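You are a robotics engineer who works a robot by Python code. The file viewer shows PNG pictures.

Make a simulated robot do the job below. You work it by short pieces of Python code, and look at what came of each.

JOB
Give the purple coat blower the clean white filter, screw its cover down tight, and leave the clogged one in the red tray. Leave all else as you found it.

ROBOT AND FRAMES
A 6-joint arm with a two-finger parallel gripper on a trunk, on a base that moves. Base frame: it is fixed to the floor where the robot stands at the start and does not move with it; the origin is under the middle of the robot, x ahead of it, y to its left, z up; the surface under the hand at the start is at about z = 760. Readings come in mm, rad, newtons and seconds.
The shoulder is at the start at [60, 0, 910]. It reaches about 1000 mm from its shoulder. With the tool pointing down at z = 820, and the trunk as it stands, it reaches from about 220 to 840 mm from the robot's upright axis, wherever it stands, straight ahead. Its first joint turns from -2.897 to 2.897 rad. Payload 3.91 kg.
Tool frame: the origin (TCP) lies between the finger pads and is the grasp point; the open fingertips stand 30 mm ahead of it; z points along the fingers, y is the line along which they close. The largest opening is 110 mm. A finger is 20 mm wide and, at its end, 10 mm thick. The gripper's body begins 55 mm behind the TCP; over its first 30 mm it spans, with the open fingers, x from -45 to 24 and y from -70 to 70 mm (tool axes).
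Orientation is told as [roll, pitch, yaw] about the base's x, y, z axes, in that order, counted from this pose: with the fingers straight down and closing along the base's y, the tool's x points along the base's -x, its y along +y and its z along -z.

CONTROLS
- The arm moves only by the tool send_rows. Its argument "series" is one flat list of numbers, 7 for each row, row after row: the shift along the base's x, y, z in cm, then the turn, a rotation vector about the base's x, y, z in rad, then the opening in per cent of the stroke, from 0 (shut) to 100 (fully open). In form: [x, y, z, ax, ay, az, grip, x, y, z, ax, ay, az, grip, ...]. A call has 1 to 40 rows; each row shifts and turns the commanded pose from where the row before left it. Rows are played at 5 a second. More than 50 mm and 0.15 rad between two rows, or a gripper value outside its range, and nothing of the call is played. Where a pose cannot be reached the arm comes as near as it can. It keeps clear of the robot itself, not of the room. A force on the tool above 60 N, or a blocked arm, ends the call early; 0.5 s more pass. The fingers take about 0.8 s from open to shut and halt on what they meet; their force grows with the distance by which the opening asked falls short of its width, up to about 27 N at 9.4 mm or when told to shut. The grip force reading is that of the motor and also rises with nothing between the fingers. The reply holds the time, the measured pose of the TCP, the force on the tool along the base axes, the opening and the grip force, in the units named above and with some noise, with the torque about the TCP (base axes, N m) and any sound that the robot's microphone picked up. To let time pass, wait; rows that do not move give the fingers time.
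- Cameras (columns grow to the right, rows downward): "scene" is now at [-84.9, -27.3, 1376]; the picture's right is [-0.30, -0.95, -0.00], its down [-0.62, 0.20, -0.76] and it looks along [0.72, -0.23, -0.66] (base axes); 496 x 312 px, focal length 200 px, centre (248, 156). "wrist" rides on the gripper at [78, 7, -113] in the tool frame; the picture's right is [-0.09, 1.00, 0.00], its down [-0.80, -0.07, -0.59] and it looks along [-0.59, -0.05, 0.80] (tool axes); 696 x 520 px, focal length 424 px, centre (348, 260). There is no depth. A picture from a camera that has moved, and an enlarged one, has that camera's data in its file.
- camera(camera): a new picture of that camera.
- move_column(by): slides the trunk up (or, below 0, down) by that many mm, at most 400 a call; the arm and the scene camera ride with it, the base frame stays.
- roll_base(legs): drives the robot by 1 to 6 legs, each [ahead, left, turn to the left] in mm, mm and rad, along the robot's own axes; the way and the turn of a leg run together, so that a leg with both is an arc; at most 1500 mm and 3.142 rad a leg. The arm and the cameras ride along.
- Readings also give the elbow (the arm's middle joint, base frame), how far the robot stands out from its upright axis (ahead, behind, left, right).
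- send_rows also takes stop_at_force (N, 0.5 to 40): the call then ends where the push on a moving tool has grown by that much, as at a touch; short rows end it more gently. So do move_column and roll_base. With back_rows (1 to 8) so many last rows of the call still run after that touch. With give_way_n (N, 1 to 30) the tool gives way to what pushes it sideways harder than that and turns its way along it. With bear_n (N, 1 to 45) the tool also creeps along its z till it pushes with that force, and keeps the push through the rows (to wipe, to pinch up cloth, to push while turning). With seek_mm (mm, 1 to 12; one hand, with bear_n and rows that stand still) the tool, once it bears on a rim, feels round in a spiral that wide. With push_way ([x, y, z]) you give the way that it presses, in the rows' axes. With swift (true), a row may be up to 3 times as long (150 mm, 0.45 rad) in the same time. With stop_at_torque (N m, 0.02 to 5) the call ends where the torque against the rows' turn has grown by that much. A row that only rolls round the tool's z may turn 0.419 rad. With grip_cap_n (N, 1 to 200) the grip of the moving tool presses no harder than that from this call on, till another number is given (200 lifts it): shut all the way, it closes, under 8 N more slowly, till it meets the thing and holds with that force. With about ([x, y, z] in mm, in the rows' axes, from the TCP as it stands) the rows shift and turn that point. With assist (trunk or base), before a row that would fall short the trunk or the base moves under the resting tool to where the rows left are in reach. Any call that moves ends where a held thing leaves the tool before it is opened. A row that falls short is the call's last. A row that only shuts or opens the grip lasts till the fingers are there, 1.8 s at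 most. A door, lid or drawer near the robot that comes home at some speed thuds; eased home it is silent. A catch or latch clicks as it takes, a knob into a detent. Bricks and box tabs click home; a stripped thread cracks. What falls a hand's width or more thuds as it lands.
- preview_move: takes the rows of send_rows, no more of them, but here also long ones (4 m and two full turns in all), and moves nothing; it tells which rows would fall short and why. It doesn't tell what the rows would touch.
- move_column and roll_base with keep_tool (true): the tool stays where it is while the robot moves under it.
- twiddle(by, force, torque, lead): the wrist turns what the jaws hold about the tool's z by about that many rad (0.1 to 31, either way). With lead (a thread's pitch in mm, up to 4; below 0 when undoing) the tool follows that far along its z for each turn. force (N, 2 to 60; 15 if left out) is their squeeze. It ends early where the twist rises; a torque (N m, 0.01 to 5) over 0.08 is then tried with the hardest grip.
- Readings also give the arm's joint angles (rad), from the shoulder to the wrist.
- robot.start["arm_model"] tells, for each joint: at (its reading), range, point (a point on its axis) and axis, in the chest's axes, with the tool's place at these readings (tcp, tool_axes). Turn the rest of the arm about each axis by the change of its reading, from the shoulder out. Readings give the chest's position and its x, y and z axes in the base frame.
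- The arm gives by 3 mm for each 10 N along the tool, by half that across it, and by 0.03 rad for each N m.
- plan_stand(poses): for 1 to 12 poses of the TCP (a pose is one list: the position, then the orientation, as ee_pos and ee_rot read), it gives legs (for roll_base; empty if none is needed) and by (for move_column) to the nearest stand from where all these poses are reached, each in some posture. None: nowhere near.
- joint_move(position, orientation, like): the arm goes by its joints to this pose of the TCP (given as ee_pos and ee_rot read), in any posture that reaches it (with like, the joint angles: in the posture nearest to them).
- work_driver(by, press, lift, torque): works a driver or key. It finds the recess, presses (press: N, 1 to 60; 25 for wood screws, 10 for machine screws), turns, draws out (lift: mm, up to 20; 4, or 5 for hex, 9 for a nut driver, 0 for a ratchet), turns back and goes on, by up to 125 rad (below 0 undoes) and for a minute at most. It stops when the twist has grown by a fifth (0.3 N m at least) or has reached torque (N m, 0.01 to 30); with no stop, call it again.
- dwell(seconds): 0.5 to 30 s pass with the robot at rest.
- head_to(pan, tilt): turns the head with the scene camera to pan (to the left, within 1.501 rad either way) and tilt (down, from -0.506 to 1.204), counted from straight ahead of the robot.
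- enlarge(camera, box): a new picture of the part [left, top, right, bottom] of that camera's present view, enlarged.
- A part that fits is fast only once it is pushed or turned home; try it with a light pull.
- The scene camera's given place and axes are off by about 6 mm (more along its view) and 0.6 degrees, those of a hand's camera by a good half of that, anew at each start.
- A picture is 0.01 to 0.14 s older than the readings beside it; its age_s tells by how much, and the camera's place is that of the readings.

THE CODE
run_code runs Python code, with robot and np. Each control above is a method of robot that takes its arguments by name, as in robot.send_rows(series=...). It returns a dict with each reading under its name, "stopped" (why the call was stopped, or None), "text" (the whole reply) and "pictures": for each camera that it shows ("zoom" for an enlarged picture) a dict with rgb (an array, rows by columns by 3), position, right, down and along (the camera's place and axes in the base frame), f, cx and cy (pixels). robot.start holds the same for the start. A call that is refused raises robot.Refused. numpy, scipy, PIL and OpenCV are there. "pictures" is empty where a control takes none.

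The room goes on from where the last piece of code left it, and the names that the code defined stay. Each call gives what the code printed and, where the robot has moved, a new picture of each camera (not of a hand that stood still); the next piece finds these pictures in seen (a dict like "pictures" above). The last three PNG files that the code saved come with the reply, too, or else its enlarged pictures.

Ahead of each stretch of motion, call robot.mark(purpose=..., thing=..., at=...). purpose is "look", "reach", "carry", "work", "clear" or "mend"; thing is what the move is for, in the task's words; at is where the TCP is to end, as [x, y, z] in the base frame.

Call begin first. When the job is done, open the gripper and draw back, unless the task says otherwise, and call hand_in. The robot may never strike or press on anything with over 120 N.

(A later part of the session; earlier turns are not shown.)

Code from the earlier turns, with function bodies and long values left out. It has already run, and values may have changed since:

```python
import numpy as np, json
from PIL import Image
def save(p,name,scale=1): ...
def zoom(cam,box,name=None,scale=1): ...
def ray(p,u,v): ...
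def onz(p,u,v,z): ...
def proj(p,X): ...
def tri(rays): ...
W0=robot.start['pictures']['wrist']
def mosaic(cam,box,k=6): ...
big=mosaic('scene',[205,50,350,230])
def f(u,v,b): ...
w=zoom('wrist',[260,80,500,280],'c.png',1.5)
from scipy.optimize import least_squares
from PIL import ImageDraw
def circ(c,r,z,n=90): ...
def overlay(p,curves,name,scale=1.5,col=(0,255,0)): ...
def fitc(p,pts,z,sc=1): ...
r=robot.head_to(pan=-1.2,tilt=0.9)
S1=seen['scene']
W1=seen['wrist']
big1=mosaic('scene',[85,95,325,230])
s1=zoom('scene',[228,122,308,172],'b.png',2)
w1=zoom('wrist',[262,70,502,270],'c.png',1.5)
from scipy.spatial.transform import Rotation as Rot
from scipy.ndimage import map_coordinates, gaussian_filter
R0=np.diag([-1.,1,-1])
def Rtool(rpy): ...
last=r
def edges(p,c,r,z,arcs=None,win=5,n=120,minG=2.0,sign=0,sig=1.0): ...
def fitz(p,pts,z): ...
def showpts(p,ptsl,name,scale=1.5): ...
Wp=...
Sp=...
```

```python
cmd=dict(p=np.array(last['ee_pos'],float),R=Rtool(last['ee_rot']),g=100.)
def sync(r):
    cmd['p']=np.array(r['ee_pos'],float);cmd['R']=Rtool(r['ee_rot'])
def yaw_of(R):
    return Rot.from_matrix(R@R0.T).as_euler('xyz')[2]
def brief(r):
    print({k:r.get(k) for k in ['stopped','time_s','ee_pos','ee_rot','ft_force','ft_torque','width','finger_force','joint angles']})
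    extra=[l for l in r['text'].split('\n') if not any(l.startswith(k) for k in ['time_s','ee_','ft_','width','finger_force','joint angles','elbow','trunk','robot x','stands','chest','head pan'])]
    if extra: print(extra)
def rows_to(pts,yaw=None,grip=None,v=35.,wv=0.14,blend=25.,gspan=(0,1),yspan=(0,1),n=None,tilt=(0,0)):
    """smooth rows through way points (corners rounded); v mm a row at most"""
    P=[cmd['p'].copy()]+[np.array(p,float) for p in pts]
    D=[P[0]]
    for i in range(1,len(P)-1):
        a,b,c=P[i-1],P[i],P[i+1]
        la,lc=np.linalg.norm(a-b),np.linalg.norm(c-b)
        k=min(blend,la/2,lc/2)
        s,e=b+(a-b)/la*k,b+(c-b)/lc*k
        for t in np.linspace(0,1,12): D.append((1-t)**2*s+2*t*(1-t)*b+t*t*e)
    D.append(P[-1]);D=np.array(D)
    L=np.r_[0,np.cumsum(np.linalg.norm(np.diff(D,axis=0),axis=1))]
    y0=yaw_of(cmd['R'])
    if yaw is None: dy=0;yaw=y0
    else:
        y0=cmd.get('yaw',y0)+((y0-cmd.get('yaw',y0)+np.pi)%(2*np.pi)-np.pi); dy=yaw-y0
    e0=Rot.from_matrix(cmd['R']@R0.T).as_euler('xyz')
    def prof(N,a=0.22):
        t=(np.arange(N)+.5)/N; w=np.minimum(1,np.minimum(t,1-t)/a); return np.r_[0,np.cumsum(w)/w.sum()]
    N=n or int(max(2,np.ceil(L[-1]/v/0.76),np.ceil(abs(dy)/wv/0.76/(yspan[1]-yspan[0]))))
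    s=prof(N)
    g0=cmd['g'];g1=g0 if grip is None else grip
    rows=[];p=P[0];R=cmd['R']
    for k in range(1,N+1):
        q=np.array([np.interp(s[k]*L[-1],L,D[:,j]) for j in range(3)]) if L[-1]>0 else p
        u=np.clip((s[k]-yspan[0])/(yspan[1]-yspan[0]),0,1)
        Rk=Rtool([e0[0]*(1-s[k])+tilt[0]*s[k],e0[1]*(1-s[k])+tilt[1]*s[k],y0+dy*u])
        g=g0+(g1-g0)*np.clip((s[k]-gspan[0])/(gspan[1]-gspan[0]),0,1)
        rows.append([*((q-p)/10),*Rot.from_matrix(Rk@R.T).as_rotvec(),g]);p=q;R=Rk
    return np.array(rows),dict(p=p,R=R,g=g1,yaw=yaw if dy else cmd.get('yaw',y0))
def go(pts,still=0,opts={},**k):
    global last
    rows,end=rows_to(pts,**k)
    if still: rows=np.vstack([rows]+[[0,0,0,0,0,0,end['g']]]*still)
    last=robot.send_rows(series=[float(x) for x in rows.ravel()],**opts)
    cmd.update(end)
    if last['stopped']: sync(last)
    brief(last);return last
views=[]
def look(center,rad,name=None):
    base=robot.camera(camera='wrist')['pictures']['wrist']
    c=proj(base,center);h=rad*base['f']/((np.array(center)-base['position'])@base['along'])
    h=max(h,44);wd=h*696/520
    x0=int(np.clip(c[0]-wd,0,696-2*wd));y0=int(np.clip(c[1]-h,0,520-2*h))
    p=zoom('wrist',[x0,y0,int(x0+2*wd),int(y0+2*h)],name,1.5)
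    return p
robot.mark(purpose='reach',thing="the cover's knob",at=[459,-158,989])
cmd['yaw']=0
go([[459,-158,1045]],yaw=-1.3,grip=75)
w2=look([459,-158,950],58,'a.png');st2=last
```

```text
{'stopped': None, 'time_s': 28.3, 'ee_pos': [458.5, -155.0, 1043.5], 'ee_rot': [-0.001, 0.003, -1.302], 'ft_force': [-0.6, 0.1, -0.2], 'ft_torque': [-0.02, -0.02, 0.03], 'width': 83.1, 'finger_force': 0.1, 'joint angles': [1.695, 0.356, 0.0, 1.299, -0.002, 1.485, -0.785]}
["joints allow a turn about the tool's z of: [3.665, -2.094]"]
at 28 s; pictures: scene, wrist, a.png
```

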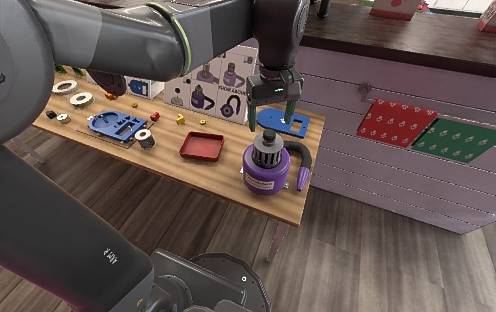

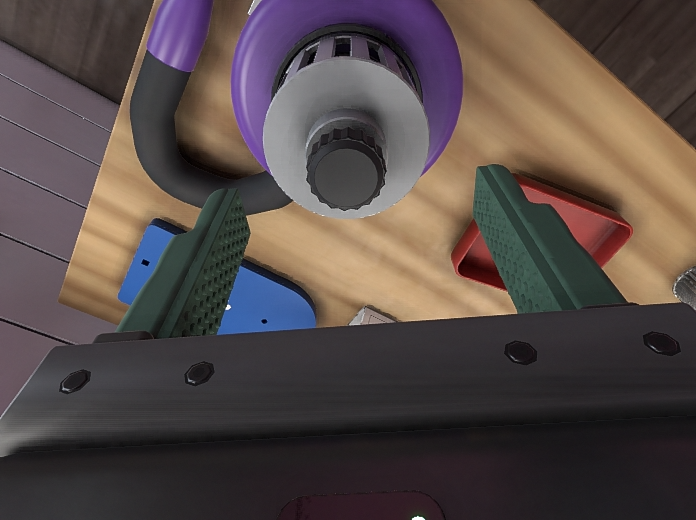

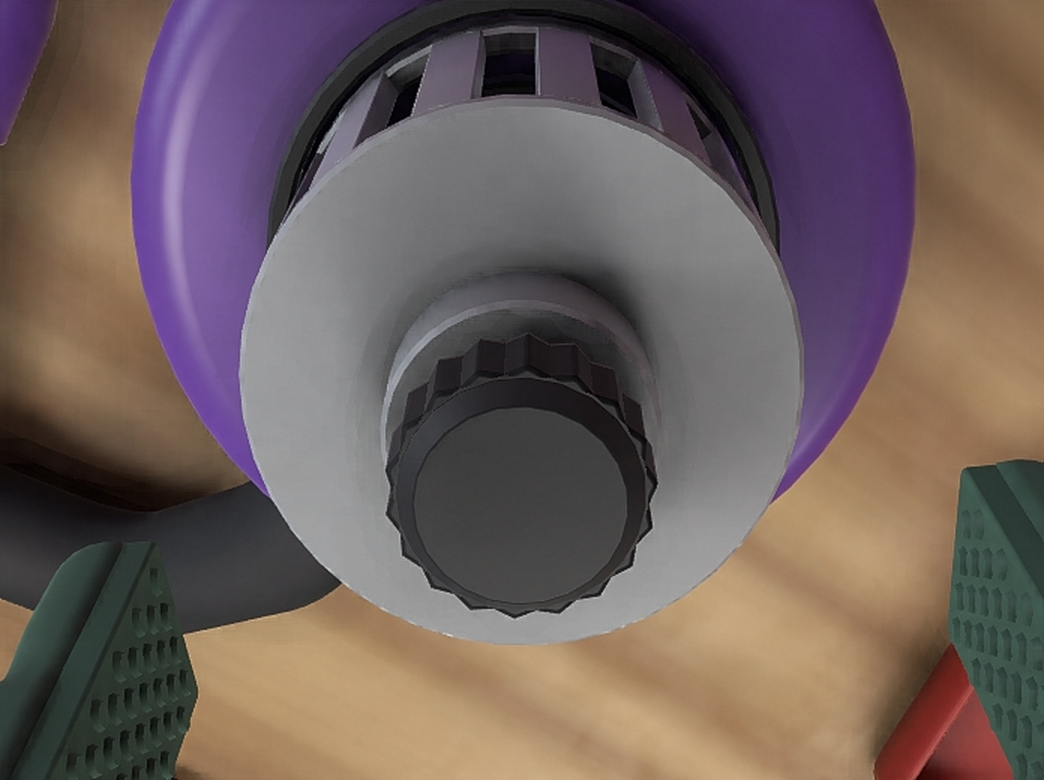

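```python
def camR(p): return np.stack([p['right'],p['down'],p['along']],1)
def mount(p,st):
    R=Rtool(st['ee_rot']); return R.T@(p['position']-np.array(st['ee_pos'])),R.T@camR(p)
for p,st in [(W0,robot.start),(w,robot.start),(W1,r),(w1,r),(w2,st2),(seen['wrist'],st2),(st2['pictures'].get('wrist',w2),st2)]:
    m=mount(p,st);print(m[0].round(2),m[1][:,2].round(4),m[1][:,0].round(4))
for i in range(4):
    q=robot.camera(camera='wrist');print(q['text'][:200].replace('\n',' '),q['pictures']['wrist']['position'],q['pictures']['wrist']['along'])
Wp=dict(knobtop=[(414,507),(521,407),(628,503),(521,603)],boss=[(385,415),(521,298),(657,410)],cover=[(241,375),(520,95),(803,370),(520,645)],ring=[(267,228),(400,24),(779,220)])
for k in Wp:
    for z in {'knobtop':[974,978],'boss':[954,958],'cover':[938,942],'ring':[874,878]}[k]:
        print(k,z,fitc(w2,Wp[k],z,1.5))
print(st2['text'])
```

```text
[  78.02    6.42 -113.62] [-0.5922 -0.051   0.8042] [-0.0872  0.9962 -0.001 ]
[  78.02    6.42 -113.62] [-0.5922 -0.051   0.8042] [-0.0872  0.9962 -0.001 ]
[  78.41    7.91 -111.85] [-0.5918 -0.0522  0.8043] [-0.0908  0.9959 -0.0021]
[  78.41    7.91 -111.85] [-0.5918 -0.0522  0.8043] [-0.0908  0.9959 -0.0021]
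[  76.44    7.16 -111.68] [-0.5937 -0.0519  0.8029] [-8.650e-02  9.962e-01  4.000e-04]
[  76.44    7.16 -111.68] [-0.5937 -0.0519  0.8029] [-8.650e-02  9.962e-01  4.000e-04]
[  76.44    7.16 -111.68] [-0.5937 -0.0519  0.8029] [-8.650e-02  9.962e-01  4.000e-04]
taken [ 445.3  -79.7 1155.4] [ 0.1062 -0.5841 -0.8046]
taken [ 445.3  -79.7 1155.4] [ 0.1062 -0.5841 -0.8046]
taken [ 445.3  -79.7 1155.4] [ 0.1062 -0.5841 -0.8046]
taken [ 445.3  -79.7 1155.4] [ 0.1062 -0.5841 -0.8046]
knobtop 974 (array([ 459.9 , -165.3 ,   14.73]), np.float64(0.03))
knobtop 978 (array([ 459.57, -163.41,   14.4 ]), np.float64(0.03))
boss 954 (array([ 459.43, -163.02,   20.29]), np.float64(0.0))
boss 958 (array([ 459.15, -161.36,   19.89]), np.float64(0.0))
cover 938 (array([ 459.66, -164.16,   44.25]), np.float64(0.23))
cover 942 (array([ 459.39, -162.61,   43.43]), np.float64(0.22))
ring 874 (array([ 459.85, -165.21,   49.78]), np.float64(0.0))
ring 878 (array([ 459.64, -164.  ,   49.08]), np.float64(0.0))
time_s: 28.3
ee_pos: [458.5, -155.0, 1043.5]
ee_rot: [-0.001, 0.003, -1.302]
ft_force: [-0.6, 0.1, -0.2]
ft_torque: [-0.02, -0.02, 0.03]
width: 83.1
finger_force: 0.1
joint angles: [1.695, 0.356, 0.0, 1.299, -0.002, 1.485, -0.785]
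elbow: [691.7, 120.9, 1328.6]
joints allow a turn about the tool's z of: [3.665, -2.094]
trunk travel left (down, up): [-325.0, 215.0]
robot x, y, heading: [688.5, 232.8, -0.397]
stands out: [280.0, 280.0, 280.0, 501.0]
chest position: [687.4, 232.2, 909.9]
chest axes: [[0.9235, -0.3835, 0.0008], [0.3835, 0.9235, 0.0013], [-0.0012, -0.0009, 1.0]]
head pan, tilt: [-1.199, 0.901]
at 28 s; pictures: none, as the robot has not moved
```

```python
fl=zoom('wrist',[170,175,286,262],'a.png',1.5)
fr=zoom('wrist',[440,150,556,237],'b.png',1.5)
s2=zoom('scene',[230,95,310,145],'c.png',2)
```

```text
at 28 s; pictures: a.png, b.png, c.png
```

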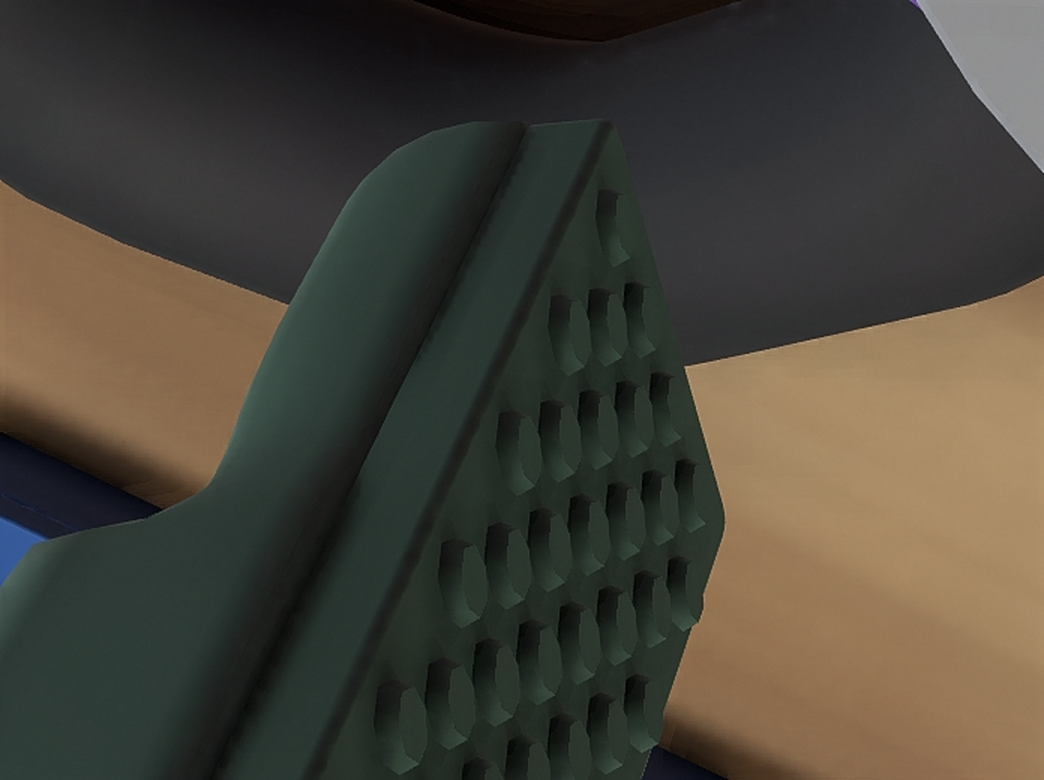

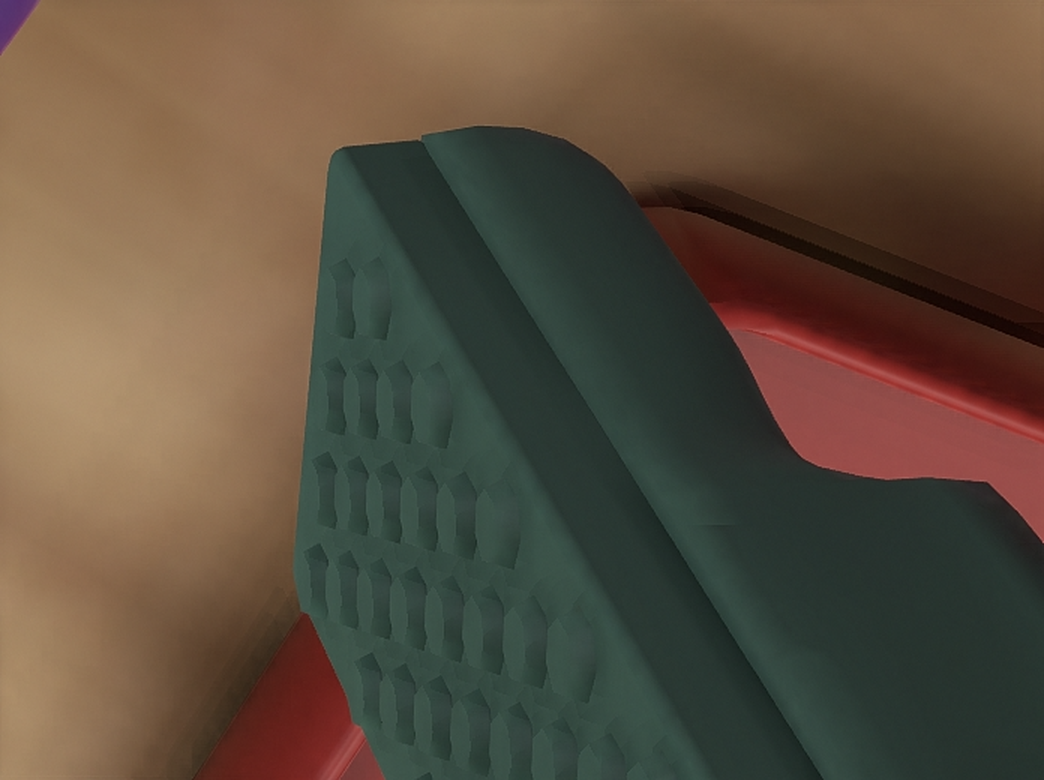

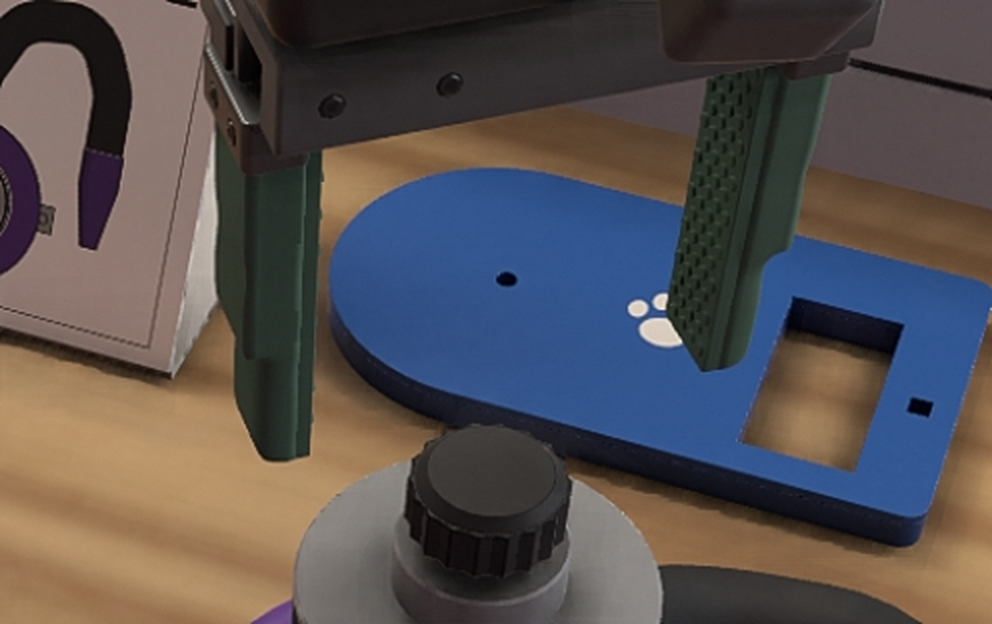

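```python
Mp=np.array([78.,7,-113])
MR=np.mean([mount(p,st)[1] for p,st in [(W0,robot.start),(W1,r),(w2,st2)]],0)
U,_,Vt=np.linalg.svd(MR);MR=U@Vt
def tool_of(p):
    R=camR(p)@MR.T; U,_,Vt=np.linalg.svd(R);R=U@Vt
    return p['position']-R@Mp,R
def tray_(p,u,v):
    d=MR@np.array([(u-p['cx'])/p['f'],(v-p['cy'])/p['f'],1]);return d/np.linalg.norm(d)
for (l,rr,pl,pr,sc,wd) in [((614,116),(331,146),fl,fr,1.5,83.1),((727,521),(293,570),fl,fr,1.5,83.1),((201.5,192),(516,162),W0,W0,1,110),((216,236),(509.5,211),W0,W0,1,110)]:
    a=tray_(pl,l[0]/sc,l[1]/sc);b=tray_(pr,rr[0]/sc,rr[1]/sc)
    X,e=tri([(Mp+[0,wd/2,0],a),(Mp-[0,wd/2,0],b)])
    print(X.round(2),np.round(e,2))
print(tool_of(w2)[0],tool_of(W1)[0],tool_of(W0)[0])
```

```text
[13.54  4.1  22.41] [0.37 0.37]
[-5.35  4.3  22.46] [0.5 0.5]
[13.33  4.05 22.84] [0.73 0.73]
[-5.4   4.27 22.37] [0.5 0.5]
[ 459.07713029 -156.63000801 1042.28959133] [ 409.59131936 -173.14054499 1058.88424424] [ 404.11597313 -170.48348225 1059.57217274]
at 28 s; pictures: none, as the robot has not moved
```

```python
def syncw():
    p=robot.camera(camera='wrist')['pictures']['wrist']; t,R=tool_of(p); cmd['p']=t.copy(); return t,R
syncw()
go([[456,-161,1018]],yaw=-2.9,grip=55)
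w3=look([456,-161,950],58,'a.png');st3=last
print(tool_of(w3)[0])
s3=zoom('scene',[230,105,310,155],'b.png',2)
```

```text
{'stopped': None, 'time_s': 31.8, 'ee_pos': [458.0, -162.0, 1021.3], 'ee_rot': [-0.001, 0.006, -2.904], 'ft_force': [-0.5, -0.1, 0.1], 'ft_torque': [-0.02, -0.01, -0.02], 'width': 61.3, 'finger_force': 0.1, 'joint angles': [1.698, 0.384, 0.0, 1.328, 0.005, 1.433, 0.812]}
["joints allow a turn about the tool's z of: [2.094, -3.665]"]
[ 456.78993491 -161.46033534 1020.21497176]
at 32 s; pictures: scene, wrist, a.png, b.png
```

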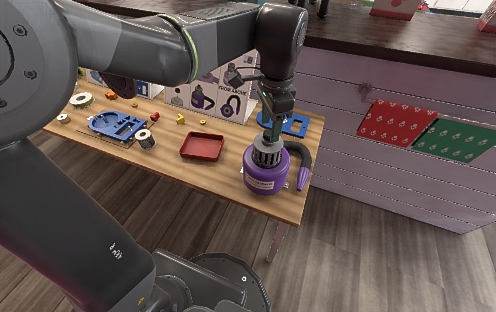

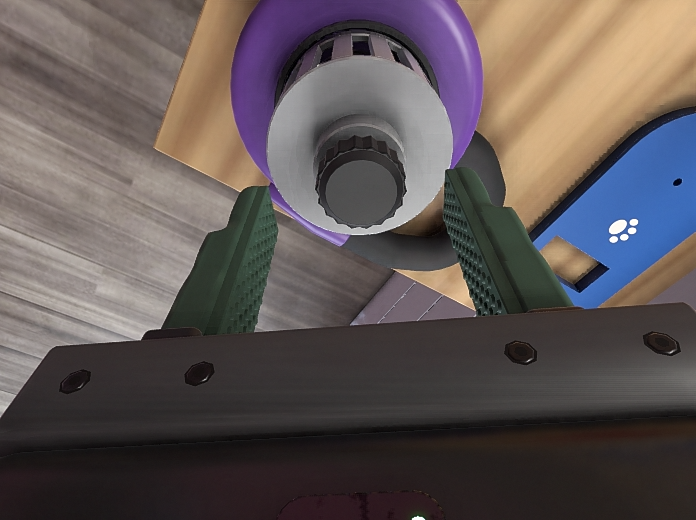

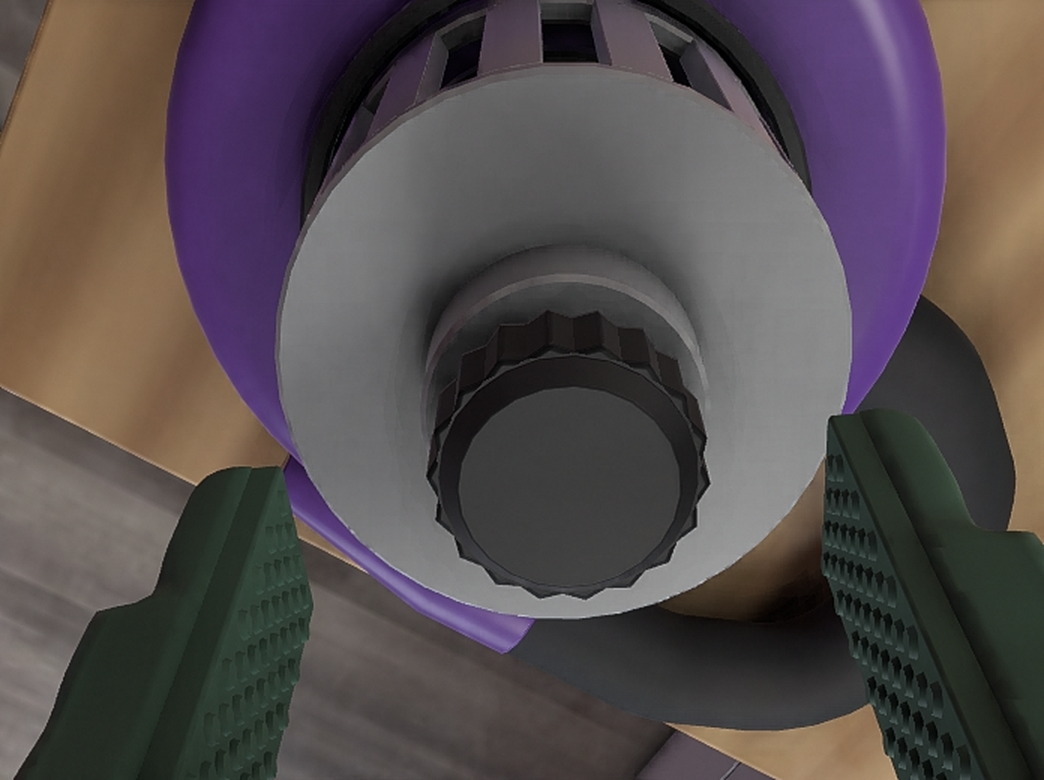

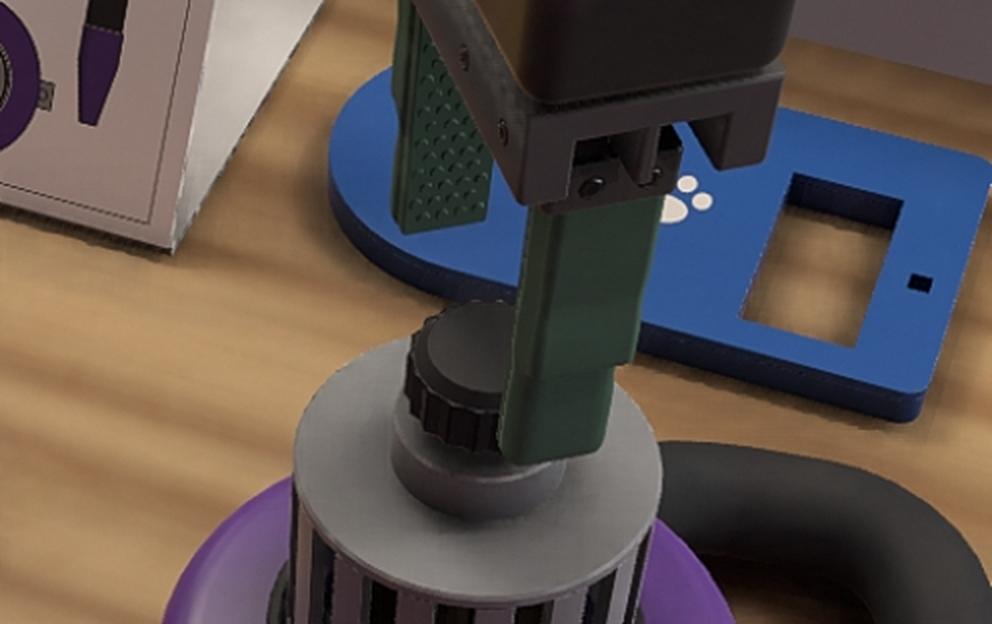

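```python
W2=st2['pictures'].get('wrist');W3=seen['wrist']
man={'w':(w,dict(knobtop=[(412,630),(515,547),(617,630),(515,716)],cover=[(230,480),(500,238),(772,480),(655,657),(300,318),(700,310)],boss=[(376,545),(505,437),(636,535)])),
'w1':(w1,dict(knobtop=[(424,637),(527,549),(631,637),(527,723)],cover=[(235,495),(515,235),(787,490),(300,655)],boss=[(384,548),(518,438),(648,540)])),
'w2':(w2,dict(knobtop=[(414,507),(521,407),(628,503),(521,603)],cover=[(245,375),(520,102),(799,370),(520,645)],boss=[(391,415),(521,308),(651,410)])),
'w3':(w3,dict(knobtop=[(459,487),(568,387),(679,487),(568,586)],cover=[(281,345),(562,69),(849,340),(560,618)],boss=[(434,380),(566,282),(700,380)]))}
E={}
ims=[]
for k,(p,d) in man.items():
    E[k]={}
    a,_=fitc(p,d['knobtop'],975,1.5)
    E[k]['knobtop']=edges(p,a[:2],a[2],975,win=2.5,minG=1.5,sign=-1 if k in('w2','w3') else 0)
    a,_=fitc(p,d['cover'],938,1.5)
    E[k]['cover_far']=edges(p,a[:2],a[2],938,win=3,arcs=[(35,60),(120,145)] if k in('w','w1') else [(40,135)])
    E[k]['cover_near']=edges(p,a[:2],a[2]+.8,938,win=3,arcs=[(180,360)])
    showpts(p,E[k].values(),'t.png',1);ims.append(np.array(Image.open('t.png')))
Image.fromarray(np.vstack([np.hstack(ims[:2]),np.hstack(ims[2:])])).save('a.png')
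print([ (i.shape) for i in ims], W2 is None)
hb=zoom('wrist',[580,150,696,237],'b.png')
tc=zoom('wrist',[110,110,226,197],'c.png')
```

```text
[(520, 696, 3), (520, 696, 3), (520, 696, 3), (520, 696, 3)] True
at 32 s; pictures: a.png, b.png, c.png
```

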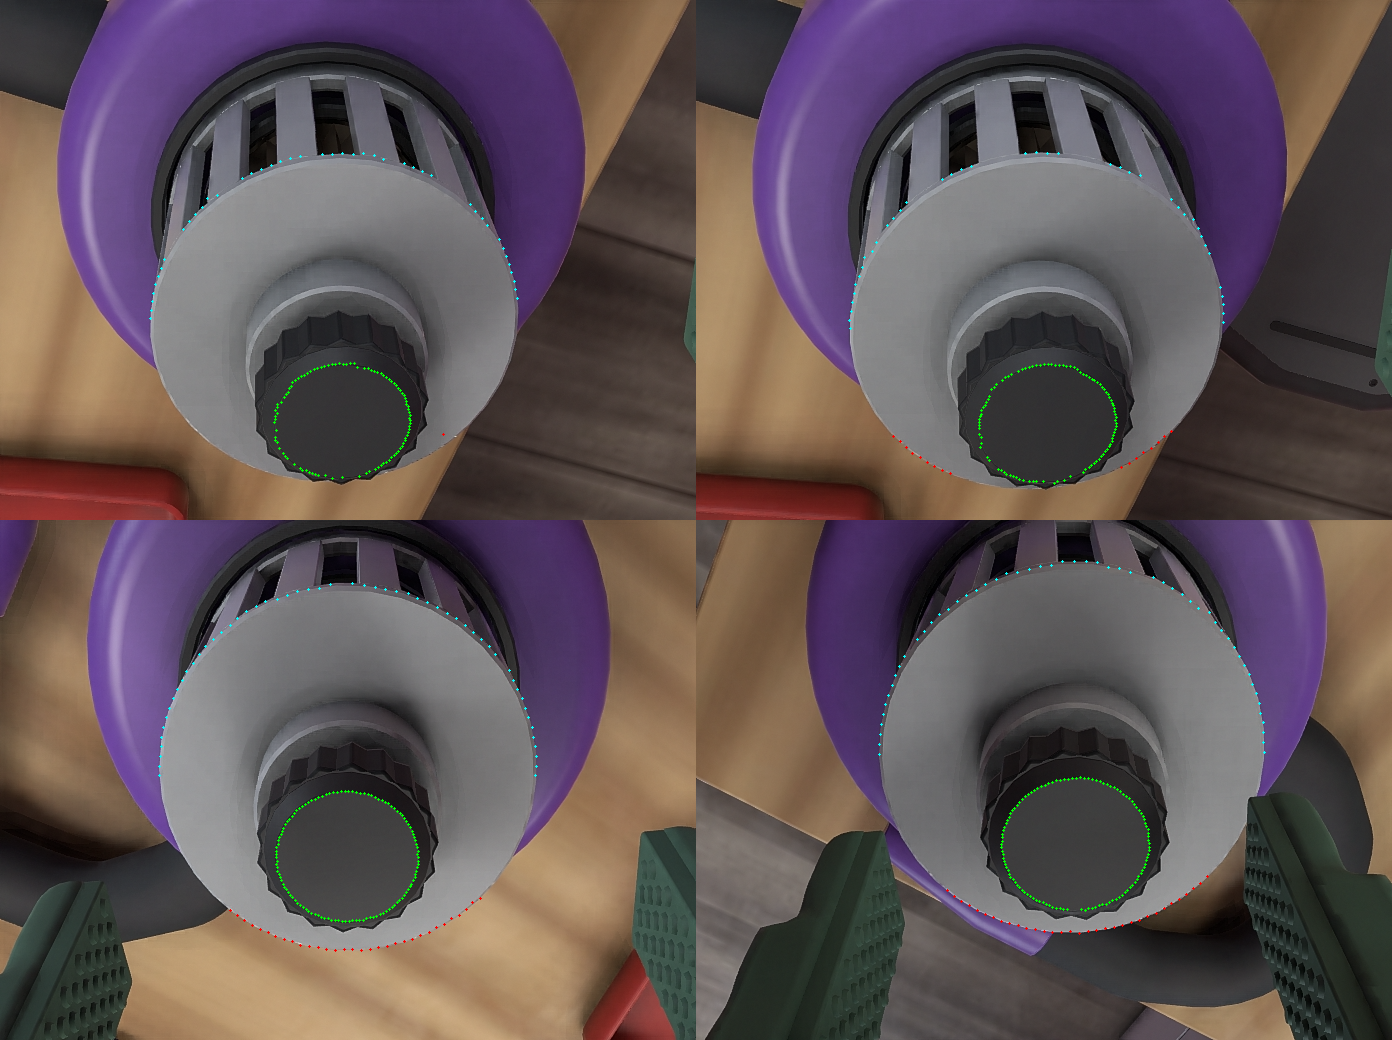

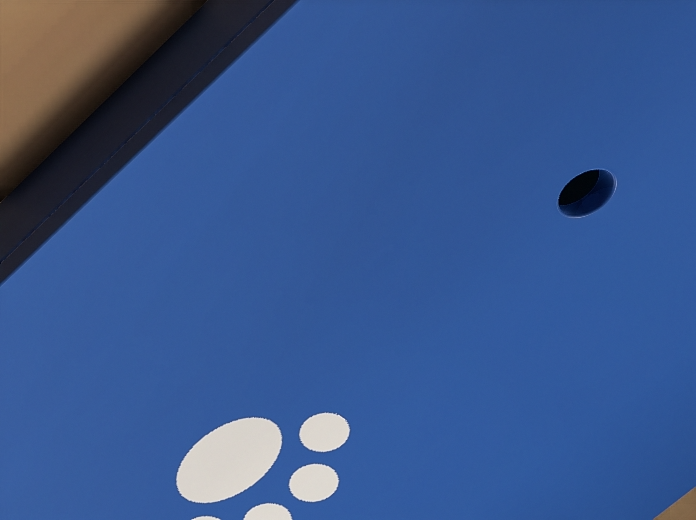

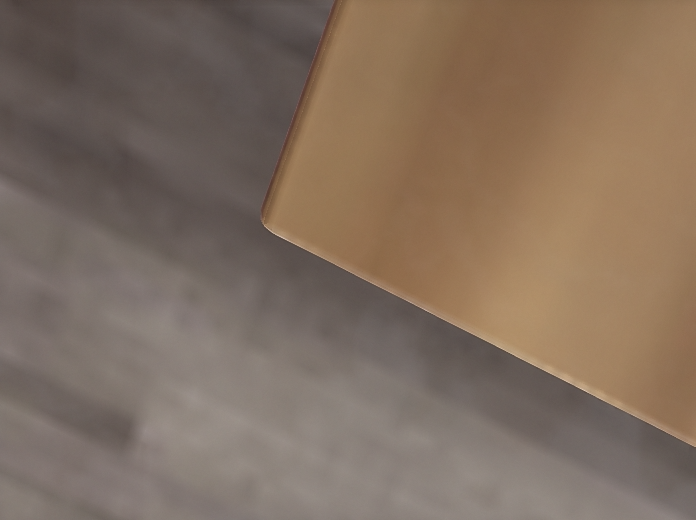

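```python
def full(p): 
    q=dict(p);q['f']=423.8;q['cx']=348.;q['cy']=260.;return q
def corrW(p,x,e=np.zeros(6)):
    t,R=tool_of(p); R=Rot.from_rotvec(e[3:]).as_matrix()@R; t=t+e[:3]
    C=R@Rot.from_rotvec(x[3:6]).as_matrix()@MR
    q=dict(p);q['position']=t+R@(Mp+x[:3]);q['right'],q['down'],q['along']=C.T;return q
def corrS(p,x):
    C=Rot.from_rotvec(x[3:6]).as_matrix()@camR(p)
    q=dict(p);q['position']=p['position']+x[:3];q['right'],q['down'],q['along']=C.T;return q
def onzv(p,pts,z):
    pts=np.array(pts,float)
    d=p['along']+np.outer((pts[:,0]-p['cx'])/p['f'],p['right'])+np.outer((pts[:,1]-p['cy'])/p['f'],p['down'])
    return p['position']+d*((z-p['position'][2])/d[:,2])[:,None]
def cres(p,pts,c,r,z,sig):
    if len(pts)==0: return np.zeros(0)
    P=onzv(p,pts,z); return (np.linalg.norm(P[:,:2]-c,axis=1)-r)/sig/np.sqrt(max(1,len(pts)/8))
def pres(p,X,uv,sig):
    o,d=ray(p,*uv); v=np.array(X)-o; return (v-d*(v@d))/sig
a,_=fitc(s1,[(452,135),(515,91),(580,135),(515,182)],975,2)
Es={'knobtop':edges(s1,a[:2],a[2],975,win=2,sign=-1,minG=1)}
a,_=fitc(s1,[(316,255),(500,393),(687,257),(380,146),(640,168)],938,2)
Es['cover']=edges(s1,a[:2],a[2],938,win=2.5,arcs=[(160,230),(310,380)])
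def F(x,verbose=False):
    mw,ms=x[:6],x[6:12];c=x[12:14];zk,rk,zc,rc=x[14:18];H=x[18:21];dl,zt,hw=x[21:24];ev=x[24:48].reshape(4,6);TC=x[48:51]
    o={}
    o['pw']=np.r_[mw[:3]/3.5,mw[3:]/.006];o['ps']=np.r_[ms[:3]/6,ms[3:]/.01]
    o['pf']=np.array([(dl-.4)/.5,(zt-29.5)/.7,(hw-9.8)/.4])
    o['pe']=(ev/np.array([[1,1,.5,.002,.002,.002]]+[[.3,.3,.3,.001,.001,.001]]*3)).ravel()
    cams={k:corrW(man[k][0],mw,ev[i]) for i,k in enumerate(['w','w1','w2','w3'])}
    for k,p in cams.items():
        o[k+'k']=cres(p,E[k]['knobtop'],c,rk,zk,.1)
        o[k+'cf']=cres(p,E[k]['cover_far'],c,rc-.8,zc,.25) if k!='w' else np.zeros(0)
        o[k+'cn']=cres(p,E[k]['cover_near'],c,rc,zc-.8,.25)
    o['h']=np.r_[pres(full(cams['w']),H,(17.5,91),.7),pres(full(cams['w1']),H,(15,86.5),.7),pres(full(cams['w2']),H,(264.5,321.5),.7),pres(corrW(hb,mw,ev[3]),H,(587.5,193),.3),pres(corrS(big1,ms),H,(1114.5,134),.7)]
    o['tc']=np.r_[pres(corrW(tc,mw,ev[3]),TC,(262,226),1.5),pres(corrS(big1,ms),TC,(1287,779),1.5)]
    sp=corrS(s1,ms)
    o['sk']=cres(sp,Es['knobtop'],c,rk,zk,.25);o['sc']=cres(sp,Es['cover'],c,rc,zc-.5,.35)
    fr_=[]
    for (l,rr,pl,pr,sc,wd,sx,sg) in [((614,116),(331,146),fl,fr,1.5,83.1,1,.2),((727,521),(293,570),fl,fr,1.5,83.1,-1,.3),((201.5,192),(516,162),W0,W0,1,110,1,.4),((216,236),(509.5,211),W0,W0,1,110,-1,.5),((282,465),(829,414),w3,w3,1.5,61.3,1,.25),((315,604),(821,562),w3,w3,1.5,61.3,-1,.4)]:
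        for uv,p,sy in[(l,pl,-1),(rr,pr,1)]:
            t,R=tool_of(p); fr_.append(pres(corrW(p,mw),t+R@[sx*hw,sy*(wd/2+dl),zt],np.array(uv)/sc,sg))
    o['f']=np.concatenate(fr_)
    fs=[]
    for p,i,wp,uv,X in[(s2,2,w2,(704,371),(1,-1,83.1)),(s2,2,w2,(665,312),(-1,-1,83.1)),(s3,3,w3,(403,233),(1,1,61.3)),(s3,3,w3,(487,221),(-1,1,61.3))]:
        t,R=tool_of(wp); fs.append(pres(corrS(p,ms),t+ev[i][:3]+R@[X[0]*hw,X[1]*(X[2]/2+dl),zt],np.array(uv)/2,.8))
    o['fs']=np.concatenate(fs)
    if verbose: print({k:round(float(np.sqrt(np.mean(v**2))),2) for k,v in o.items() if len(v)})
    return np.concatenate(list(o.values()))
x0=np.zeros(51);x0[12:24]=[456,-161,972,14,935,43,440,-470,770,0,29.5,9.8];x0[48:]=[350,10,760]
sol=least_squares(F,x0,x_scale='jac');X=sol.x;F(X,True)
sd=np.sqrt(np.diag(np.linalg.inv(sol.jac.T@sol.jac)))
np.set_printoptions(suppress=True,precision=3,linewidth=160)
print('mw',X[:6],sd[:6]);print('ms',X[6:12]);print('axis..',X[12:18],sd[12:18]);print('hole',X[18:21],'finger',X[21:24],'corner',X[48:]);print(X[24:48].reshape(4,6))
mw=X[:6];ms=X[6:12];AX=X[12:14].copy()
```

```text
{'pw': 1.27, 'ps': 0.46, 'pf': 0.45, 'pe': 0.81, 'wk': 0.54, 'wcn': 0.5, 'w1k': 0.6, 'w1cf': 0.36, 'w1cn': 0.48, 'w2k': 0.22, 'w2cf': 0.33, 'w2cn': 0.35, 'w3k': 0.25, 'w3cf': 0.32, 'w3cn': 0.26, 'h': 0.62, 'tc': 0.44, 'sk': 0.28, 'sc': 0.32, 'f': 0.25, 'fs': 0.48}
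mw [-4.367 -3.284  4.189  0.     0.01   0.011] [0.552 0.235 1.034 0.001 0.002 0.002]
ms [-4.293 -1.324  3.615  0.001  0.001 -0.006]
axis.. [ 455.538 -163.148  981.564   13.706  945.46    42.261] [0.194 0.195 0.802 0.068 0.899 0.205]
hole [ 402.053 -477.025  763.327] finger [ 0.646 29.364  9.567] corner [362.33    8.194 755.983]
[[ 0.575  0.336 -0.681  0.     0.001 -0.   ]
 [ 0.256 -0.306 -0.292  0.     0.    -0.   ]
 [-0.093  0.332  0.786 -0.001 -0.    -0.   ]
 [-0.204 -0.053 -0.259  0.    -0.     0.   ]]
at 32 s; pictures: none, as the robot has not moved
```

```python
cW=lambda p:corrW(p,mw)
cS=lambda p:corrS(p,ms)
def zr(p,pts,sc=1,c=None,z0=950):
    c=AX if c is None else c
    pts=np.array(pts)/sc
    s=least_squares(lambda a:np.linalg.norm(onzv(p,pts,a[0])[:,:2]-c,axis=1)-a[1],[z0,20]);return s.x.round(1),np.abs(s.fun).max().round(2)
for k in man: print(k,'boss top',zr(cW(man[k][0]),man[k][1]['boss'],1.5))
print('knob low teeth',zr(cW(w3),[(549,311),(598,312),(500,323),(643,329),(464,352),(432,440),(708,440)],1.5))
print('knob up teeth',zr(cW(w3),[(552,343),(603,344),(498,358),(652,364),(427,478),(710,482),(541,598),(583,598)],1.5))
print('ring',zr(cW(w1),[(228,335),(495,66),(750,310)],1.5,z0=880), zr(cS(s1),[(291,415),(480,570),(672,425)],2,z0=880))
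B=cS(big1)
print('tray rim',[onz(B,u,v,778).round() for u,v in [(630,219),(836,244),(795,380),(563,345)]])
print('tray foot',[onz(B,u,v,756).round() for u,v in [(585,378),(785,402)]], [onz(cW(w3_),u,v,756).round() for w3_,(u,v) in [(W1,(232,252)),(W1,(310,257))]])
for z in (810,815,820): print('filter top',z,fitc(B,[(300,245),(350,206),(394,228),(345,268)],z),fitc(B,[(326,240),(347,223),(368,233),(346,250)],z))
print('filter foot',fitc(B,[(342,312),(378,326),(423,290),(410,314)],756))
for n,uv in dict(gold=(707,168),yel=(572,160),cardR=(953,180),cardL=(473,50),blue=(1030,150),hose=(1190,300),edge=(700,575)).items(): print(n,onz(B,*uv,756).round())
```

```text
w boss top (array([960.3,  19. ]), np.float64(0.16))
w1 boss top (array([960.4,  19. ]), np.float64(0.32))
w2 boss top (array([958.7,  18.6]), np.float64(0.03))
w3 boss top (array([959.2,  19. ]), np.float64(0.12))
knob low teeth (array([967.7,  18.5]), np.float64(0.44))
knob up teeth (array([977.8,  18. ]), np.float64(0.13))
ring (array([879.5,  47.7]), np.float64(0.77)) (array([884.7,  46.9]), np.float64(0.28))
tray rim [array([ 747., -382.,  778.]), array([ 604., -354.,  778.]), array([ 624., -238.,  778.]), array([ 772., -270.,  778.])]
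tray foot [array([ 763., -261.,  756.]), array([ 633., -238.,  756.])] [array([ 607., -334.,  756.]), array([ 624., -243.,  756.])]
filter top 810 (array([ 914.36, -338.16,   28.76]), np.float64(0.01)) (array([ 914.52, -338.25,   12.75]), np.float64(0.12))
filter top 815 (array([ 910.83, -333.15,   28.5 ]), np.float64(0.01)) (array([ 910.99, -333.24,   12.64]), np.float64(0.12))
filter top 820 (array([ 907.3 , -328.15,   28.24]), np.float64(0.01)) (array([ 907.46, -328.24,   12.52]), np.float64(0.12))
filter foot (array([ 911.36, -333.74,   26.51]), np.float64(0.76))
gold [ 707. -456.  756.]
yel [ 808. -468.  756.]
cardR [ 524. -438.  756.]
cardL [ 913. -603.  756.]
blue [ 466. -469.  756.]
hose [ 366. -316.  756.]
edge [ 672. -117.  756.]
at 32 s; pictures: none, as the robot has not moved
```

```python
syncw()
robot.mark(purpose='reach',thing="the cover's knob",at=[455.5,-163.1,994])
go([[455.5,-163.1,994]],grip=45,v=12,still=1)
w4=look([*AX,970],42,'a.png')
t,R=tool_of(w4);print(t,Rot.from_matrix(R@R0.T).as_euler('xyz'))
p=cW(w4);e=edges(p,AX,13.7,981.6,win=8,sign=0);print(fitz(p,e,981.6))
overlay(p,[circ(AX,13.7,981.6),circ(AX,19,960)],'a.png')
s4=zoom('scene',[230,105,310,155],'b.png',2)
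```

```text
{'stopped': None, 'time_s': 32.8, 'ee_pos': [455.9, -162.4, 993.8], 'ee_rot': [-0.005, 0.003, -2.904], 'ft_force': [-0.1, 0.3, -0.8], 'ft_torque': [-0.02, 0.01, 0.04], 'width': 49.3, 'finger_force': 0.0, 'joint angles': [1.695, 0.405, 0.0, 1.379, -0.002, 1.361, 0.817]}
["joints allow a turn about the tool's z of: [2.094, -3.665]"]
[ 457.452 -162.832  993.606] [-0.004  0.003 -2.903]
(array([ 455.733, -163.728,   14.122]), np.float64(0.34844995131036427))
at 33 s; pictures: scene, wrist, a.png, b.png
```

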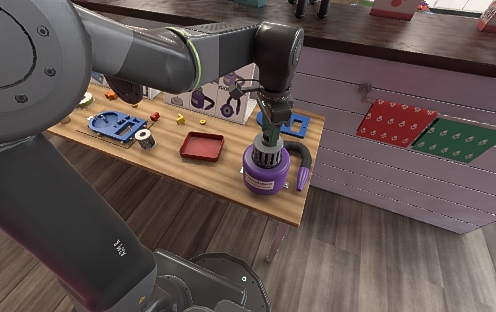

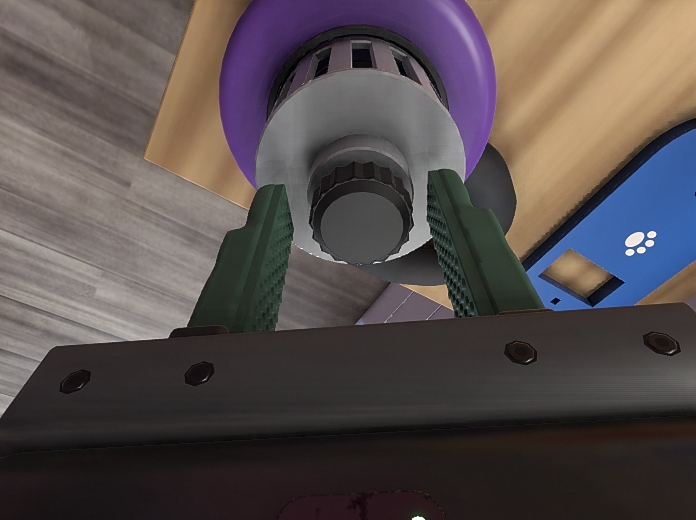

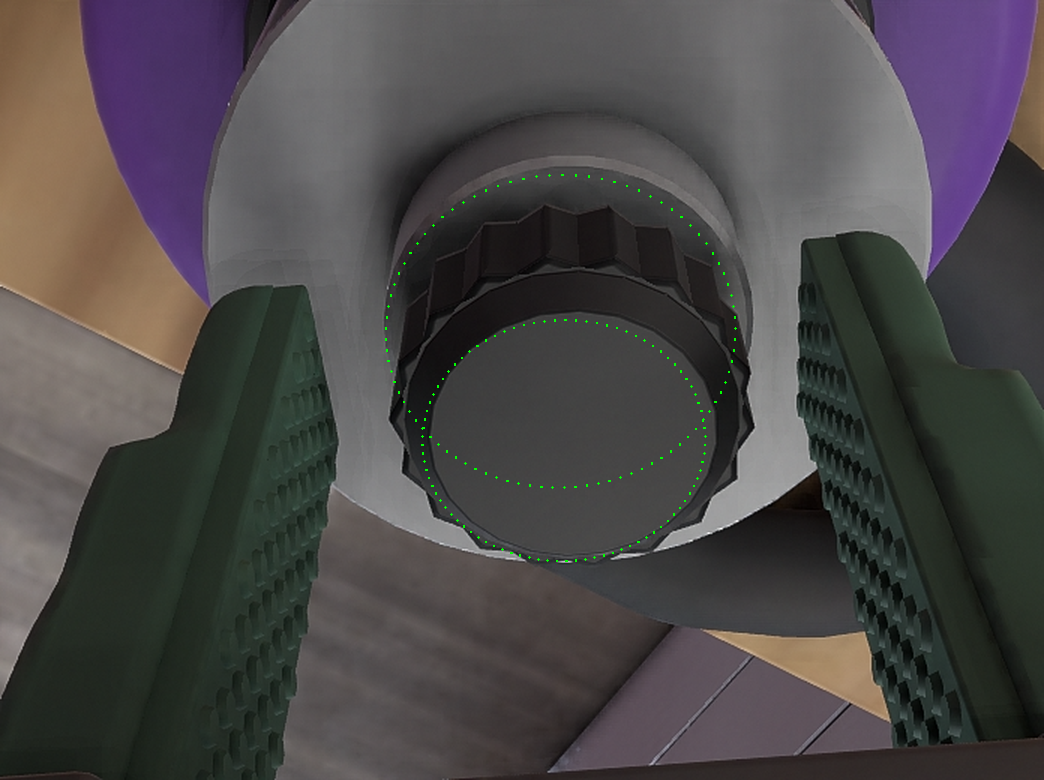

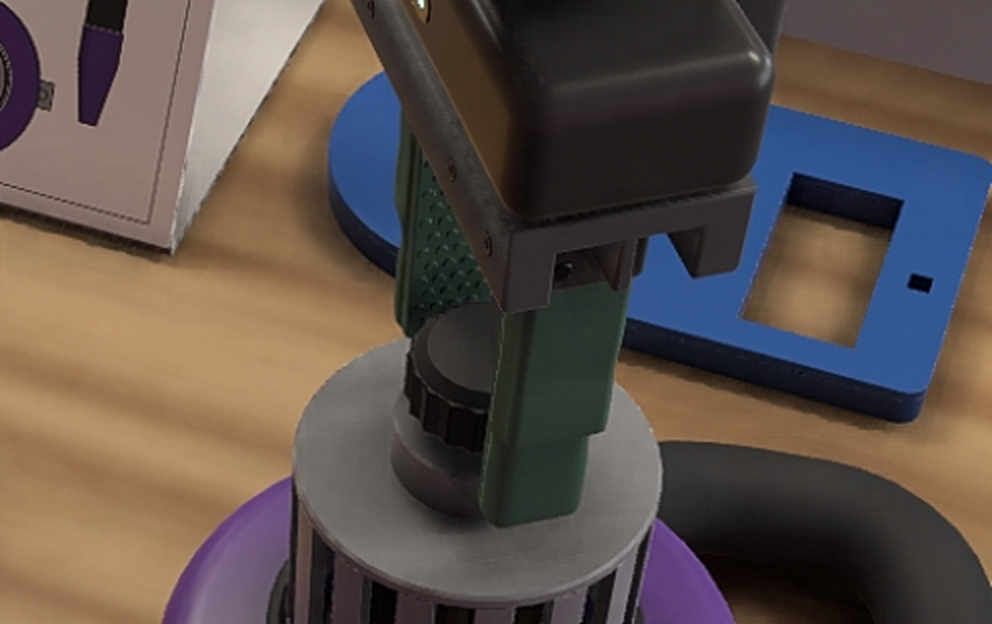

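```python
def rows(rs,**o):
    global last
    rs=np.array(rs,float).reshape(-1,7)
    last=robot.send_rows(series=[float(x) for x in rs.ravel()],**o)
    if last['stopped']: sync(last)
    else:
        for q in rs:
            cmd['p']=cmd['p']+q[:3]*10;cmd['R']=Rot.from_rotvec(q[3:6]).as_matrix()@cmd['R']
    cmd['g']=rs[-1,6]
    brief(last);return last
robot.mark(purpose='work',thing="the cover's knob",at=[455.6,-163.4,994])
rows([[-.16,-.07,0,0,0,0,38],[0,0,0,0,0,0,20],[0,0,0,0,0,0,20],[0,0,0,0,0,0,20]])
w5=look([*AX,970],42)
t,R=tool_of(w5);print(t,Rot.from_matrix(R@R0.T).as_euler('xyz'))
overlay(cW(w5),[circ(AX,13.7,981.6),circ(AX,19,960)],'a.png')
```

```text
{'stopped': None, 'time_s': 33.9, 'ee_pos': [454.3, -163.3, 995.9], 'ee_rot': [-0.003, 0.005, -2.904], 'ft_force': [0.3, -2.2, 0.0], 'ft_torque': [-0.03, -0.03, 0.0], 'width': 34.6, 'finger_force': 26.7, 'joint angles': [1.698, 0.408, 0.0, 1.372, 0.0, 1.363, 0.812]}
['mean force: [0.28, -2.06, 0.02]', "joints allow a turn about the tool's z of: [2.094, -3.665]"]
[ 455.765 -163.553  994.47 ] [-0.001  0.003 -2.903]
at 34 s; pictures: scene, wrist, a.png
```

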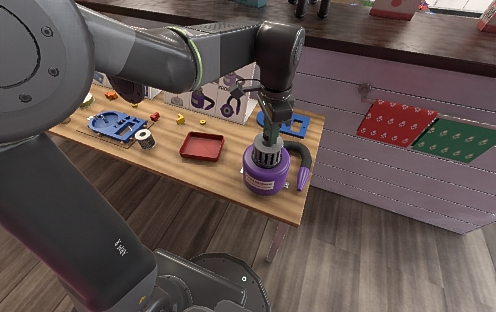

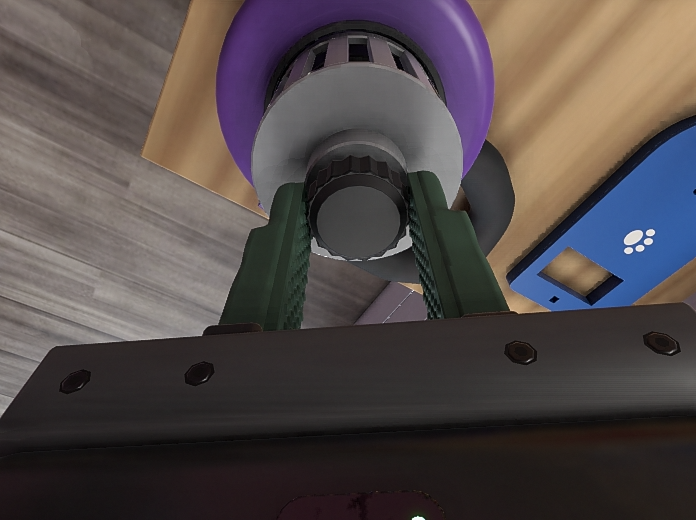

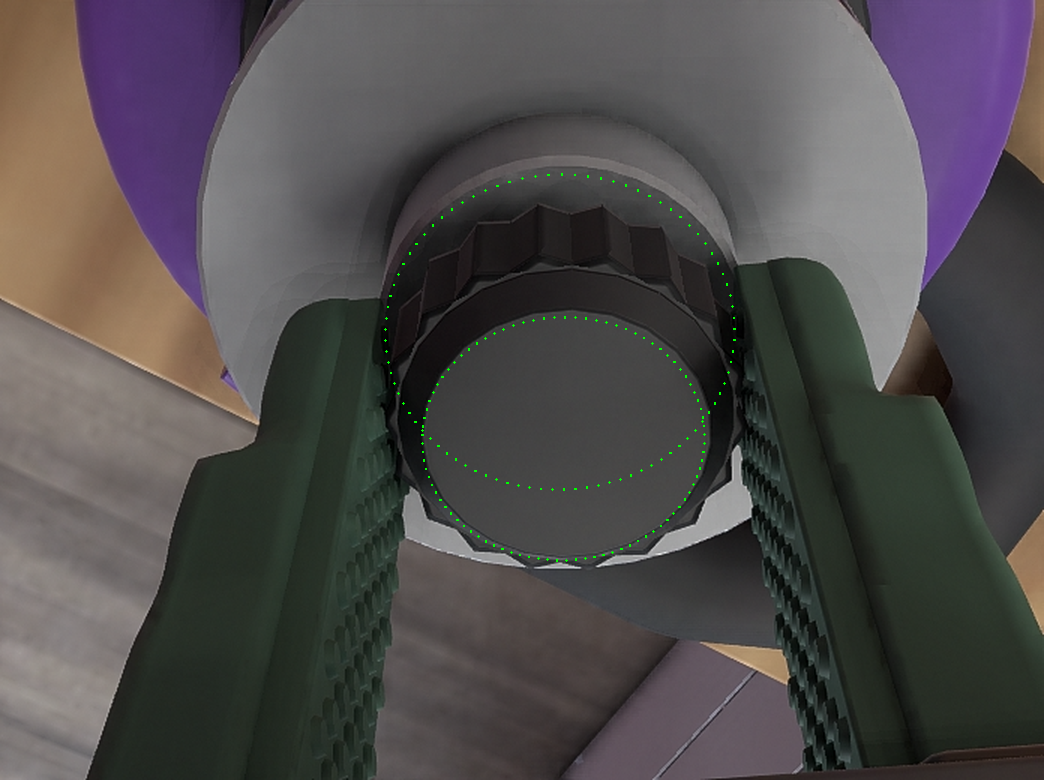

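```python
robot.mark(purpose='work',thing="the cover's knob",at=[455.6,-163.4,998])
last=robot.twiddle(by=-12.6,force=20,torque=0.9,lead=-1.25)
brief(last)
w6=look([*AX,970],42)
t,R=tool_of(w6);print(t,Rot.from_matrix(R@R0.T).as_euler('xyz'))
overlay(cW(w6),[circ(AX,13.7,981.6),circ(AX,19,960)],'a.png')
s6=zoom('scene',[230,105,310,155],'b.png',2)
```

```text
{'stopped': None, 'time_s': 82.9, 'ee_pos': [456.3, -163.5, 997.9], 'ee_rot': [-0.001, 0.011, 0.266], 'ft_force': [0.4, -0.4, -0.1], 'ft_torque': [0.0, 0.04, 0.05], 'width': 53.7, 'finger_force': 0.0, 'joint angles': [1.691, 0.4, 0.0, 1.377, -0.009, 1.356, -2.349]}
['mean force: [0.1, -0.44, -0.27]', 'fingers rolled: -12.601', 'strokes: 5']
[ 455.875 -162.6    996.624] [0.001 0.01  0.266]
at 83 s; pictures: scene, wrist, a.png, b.png
```

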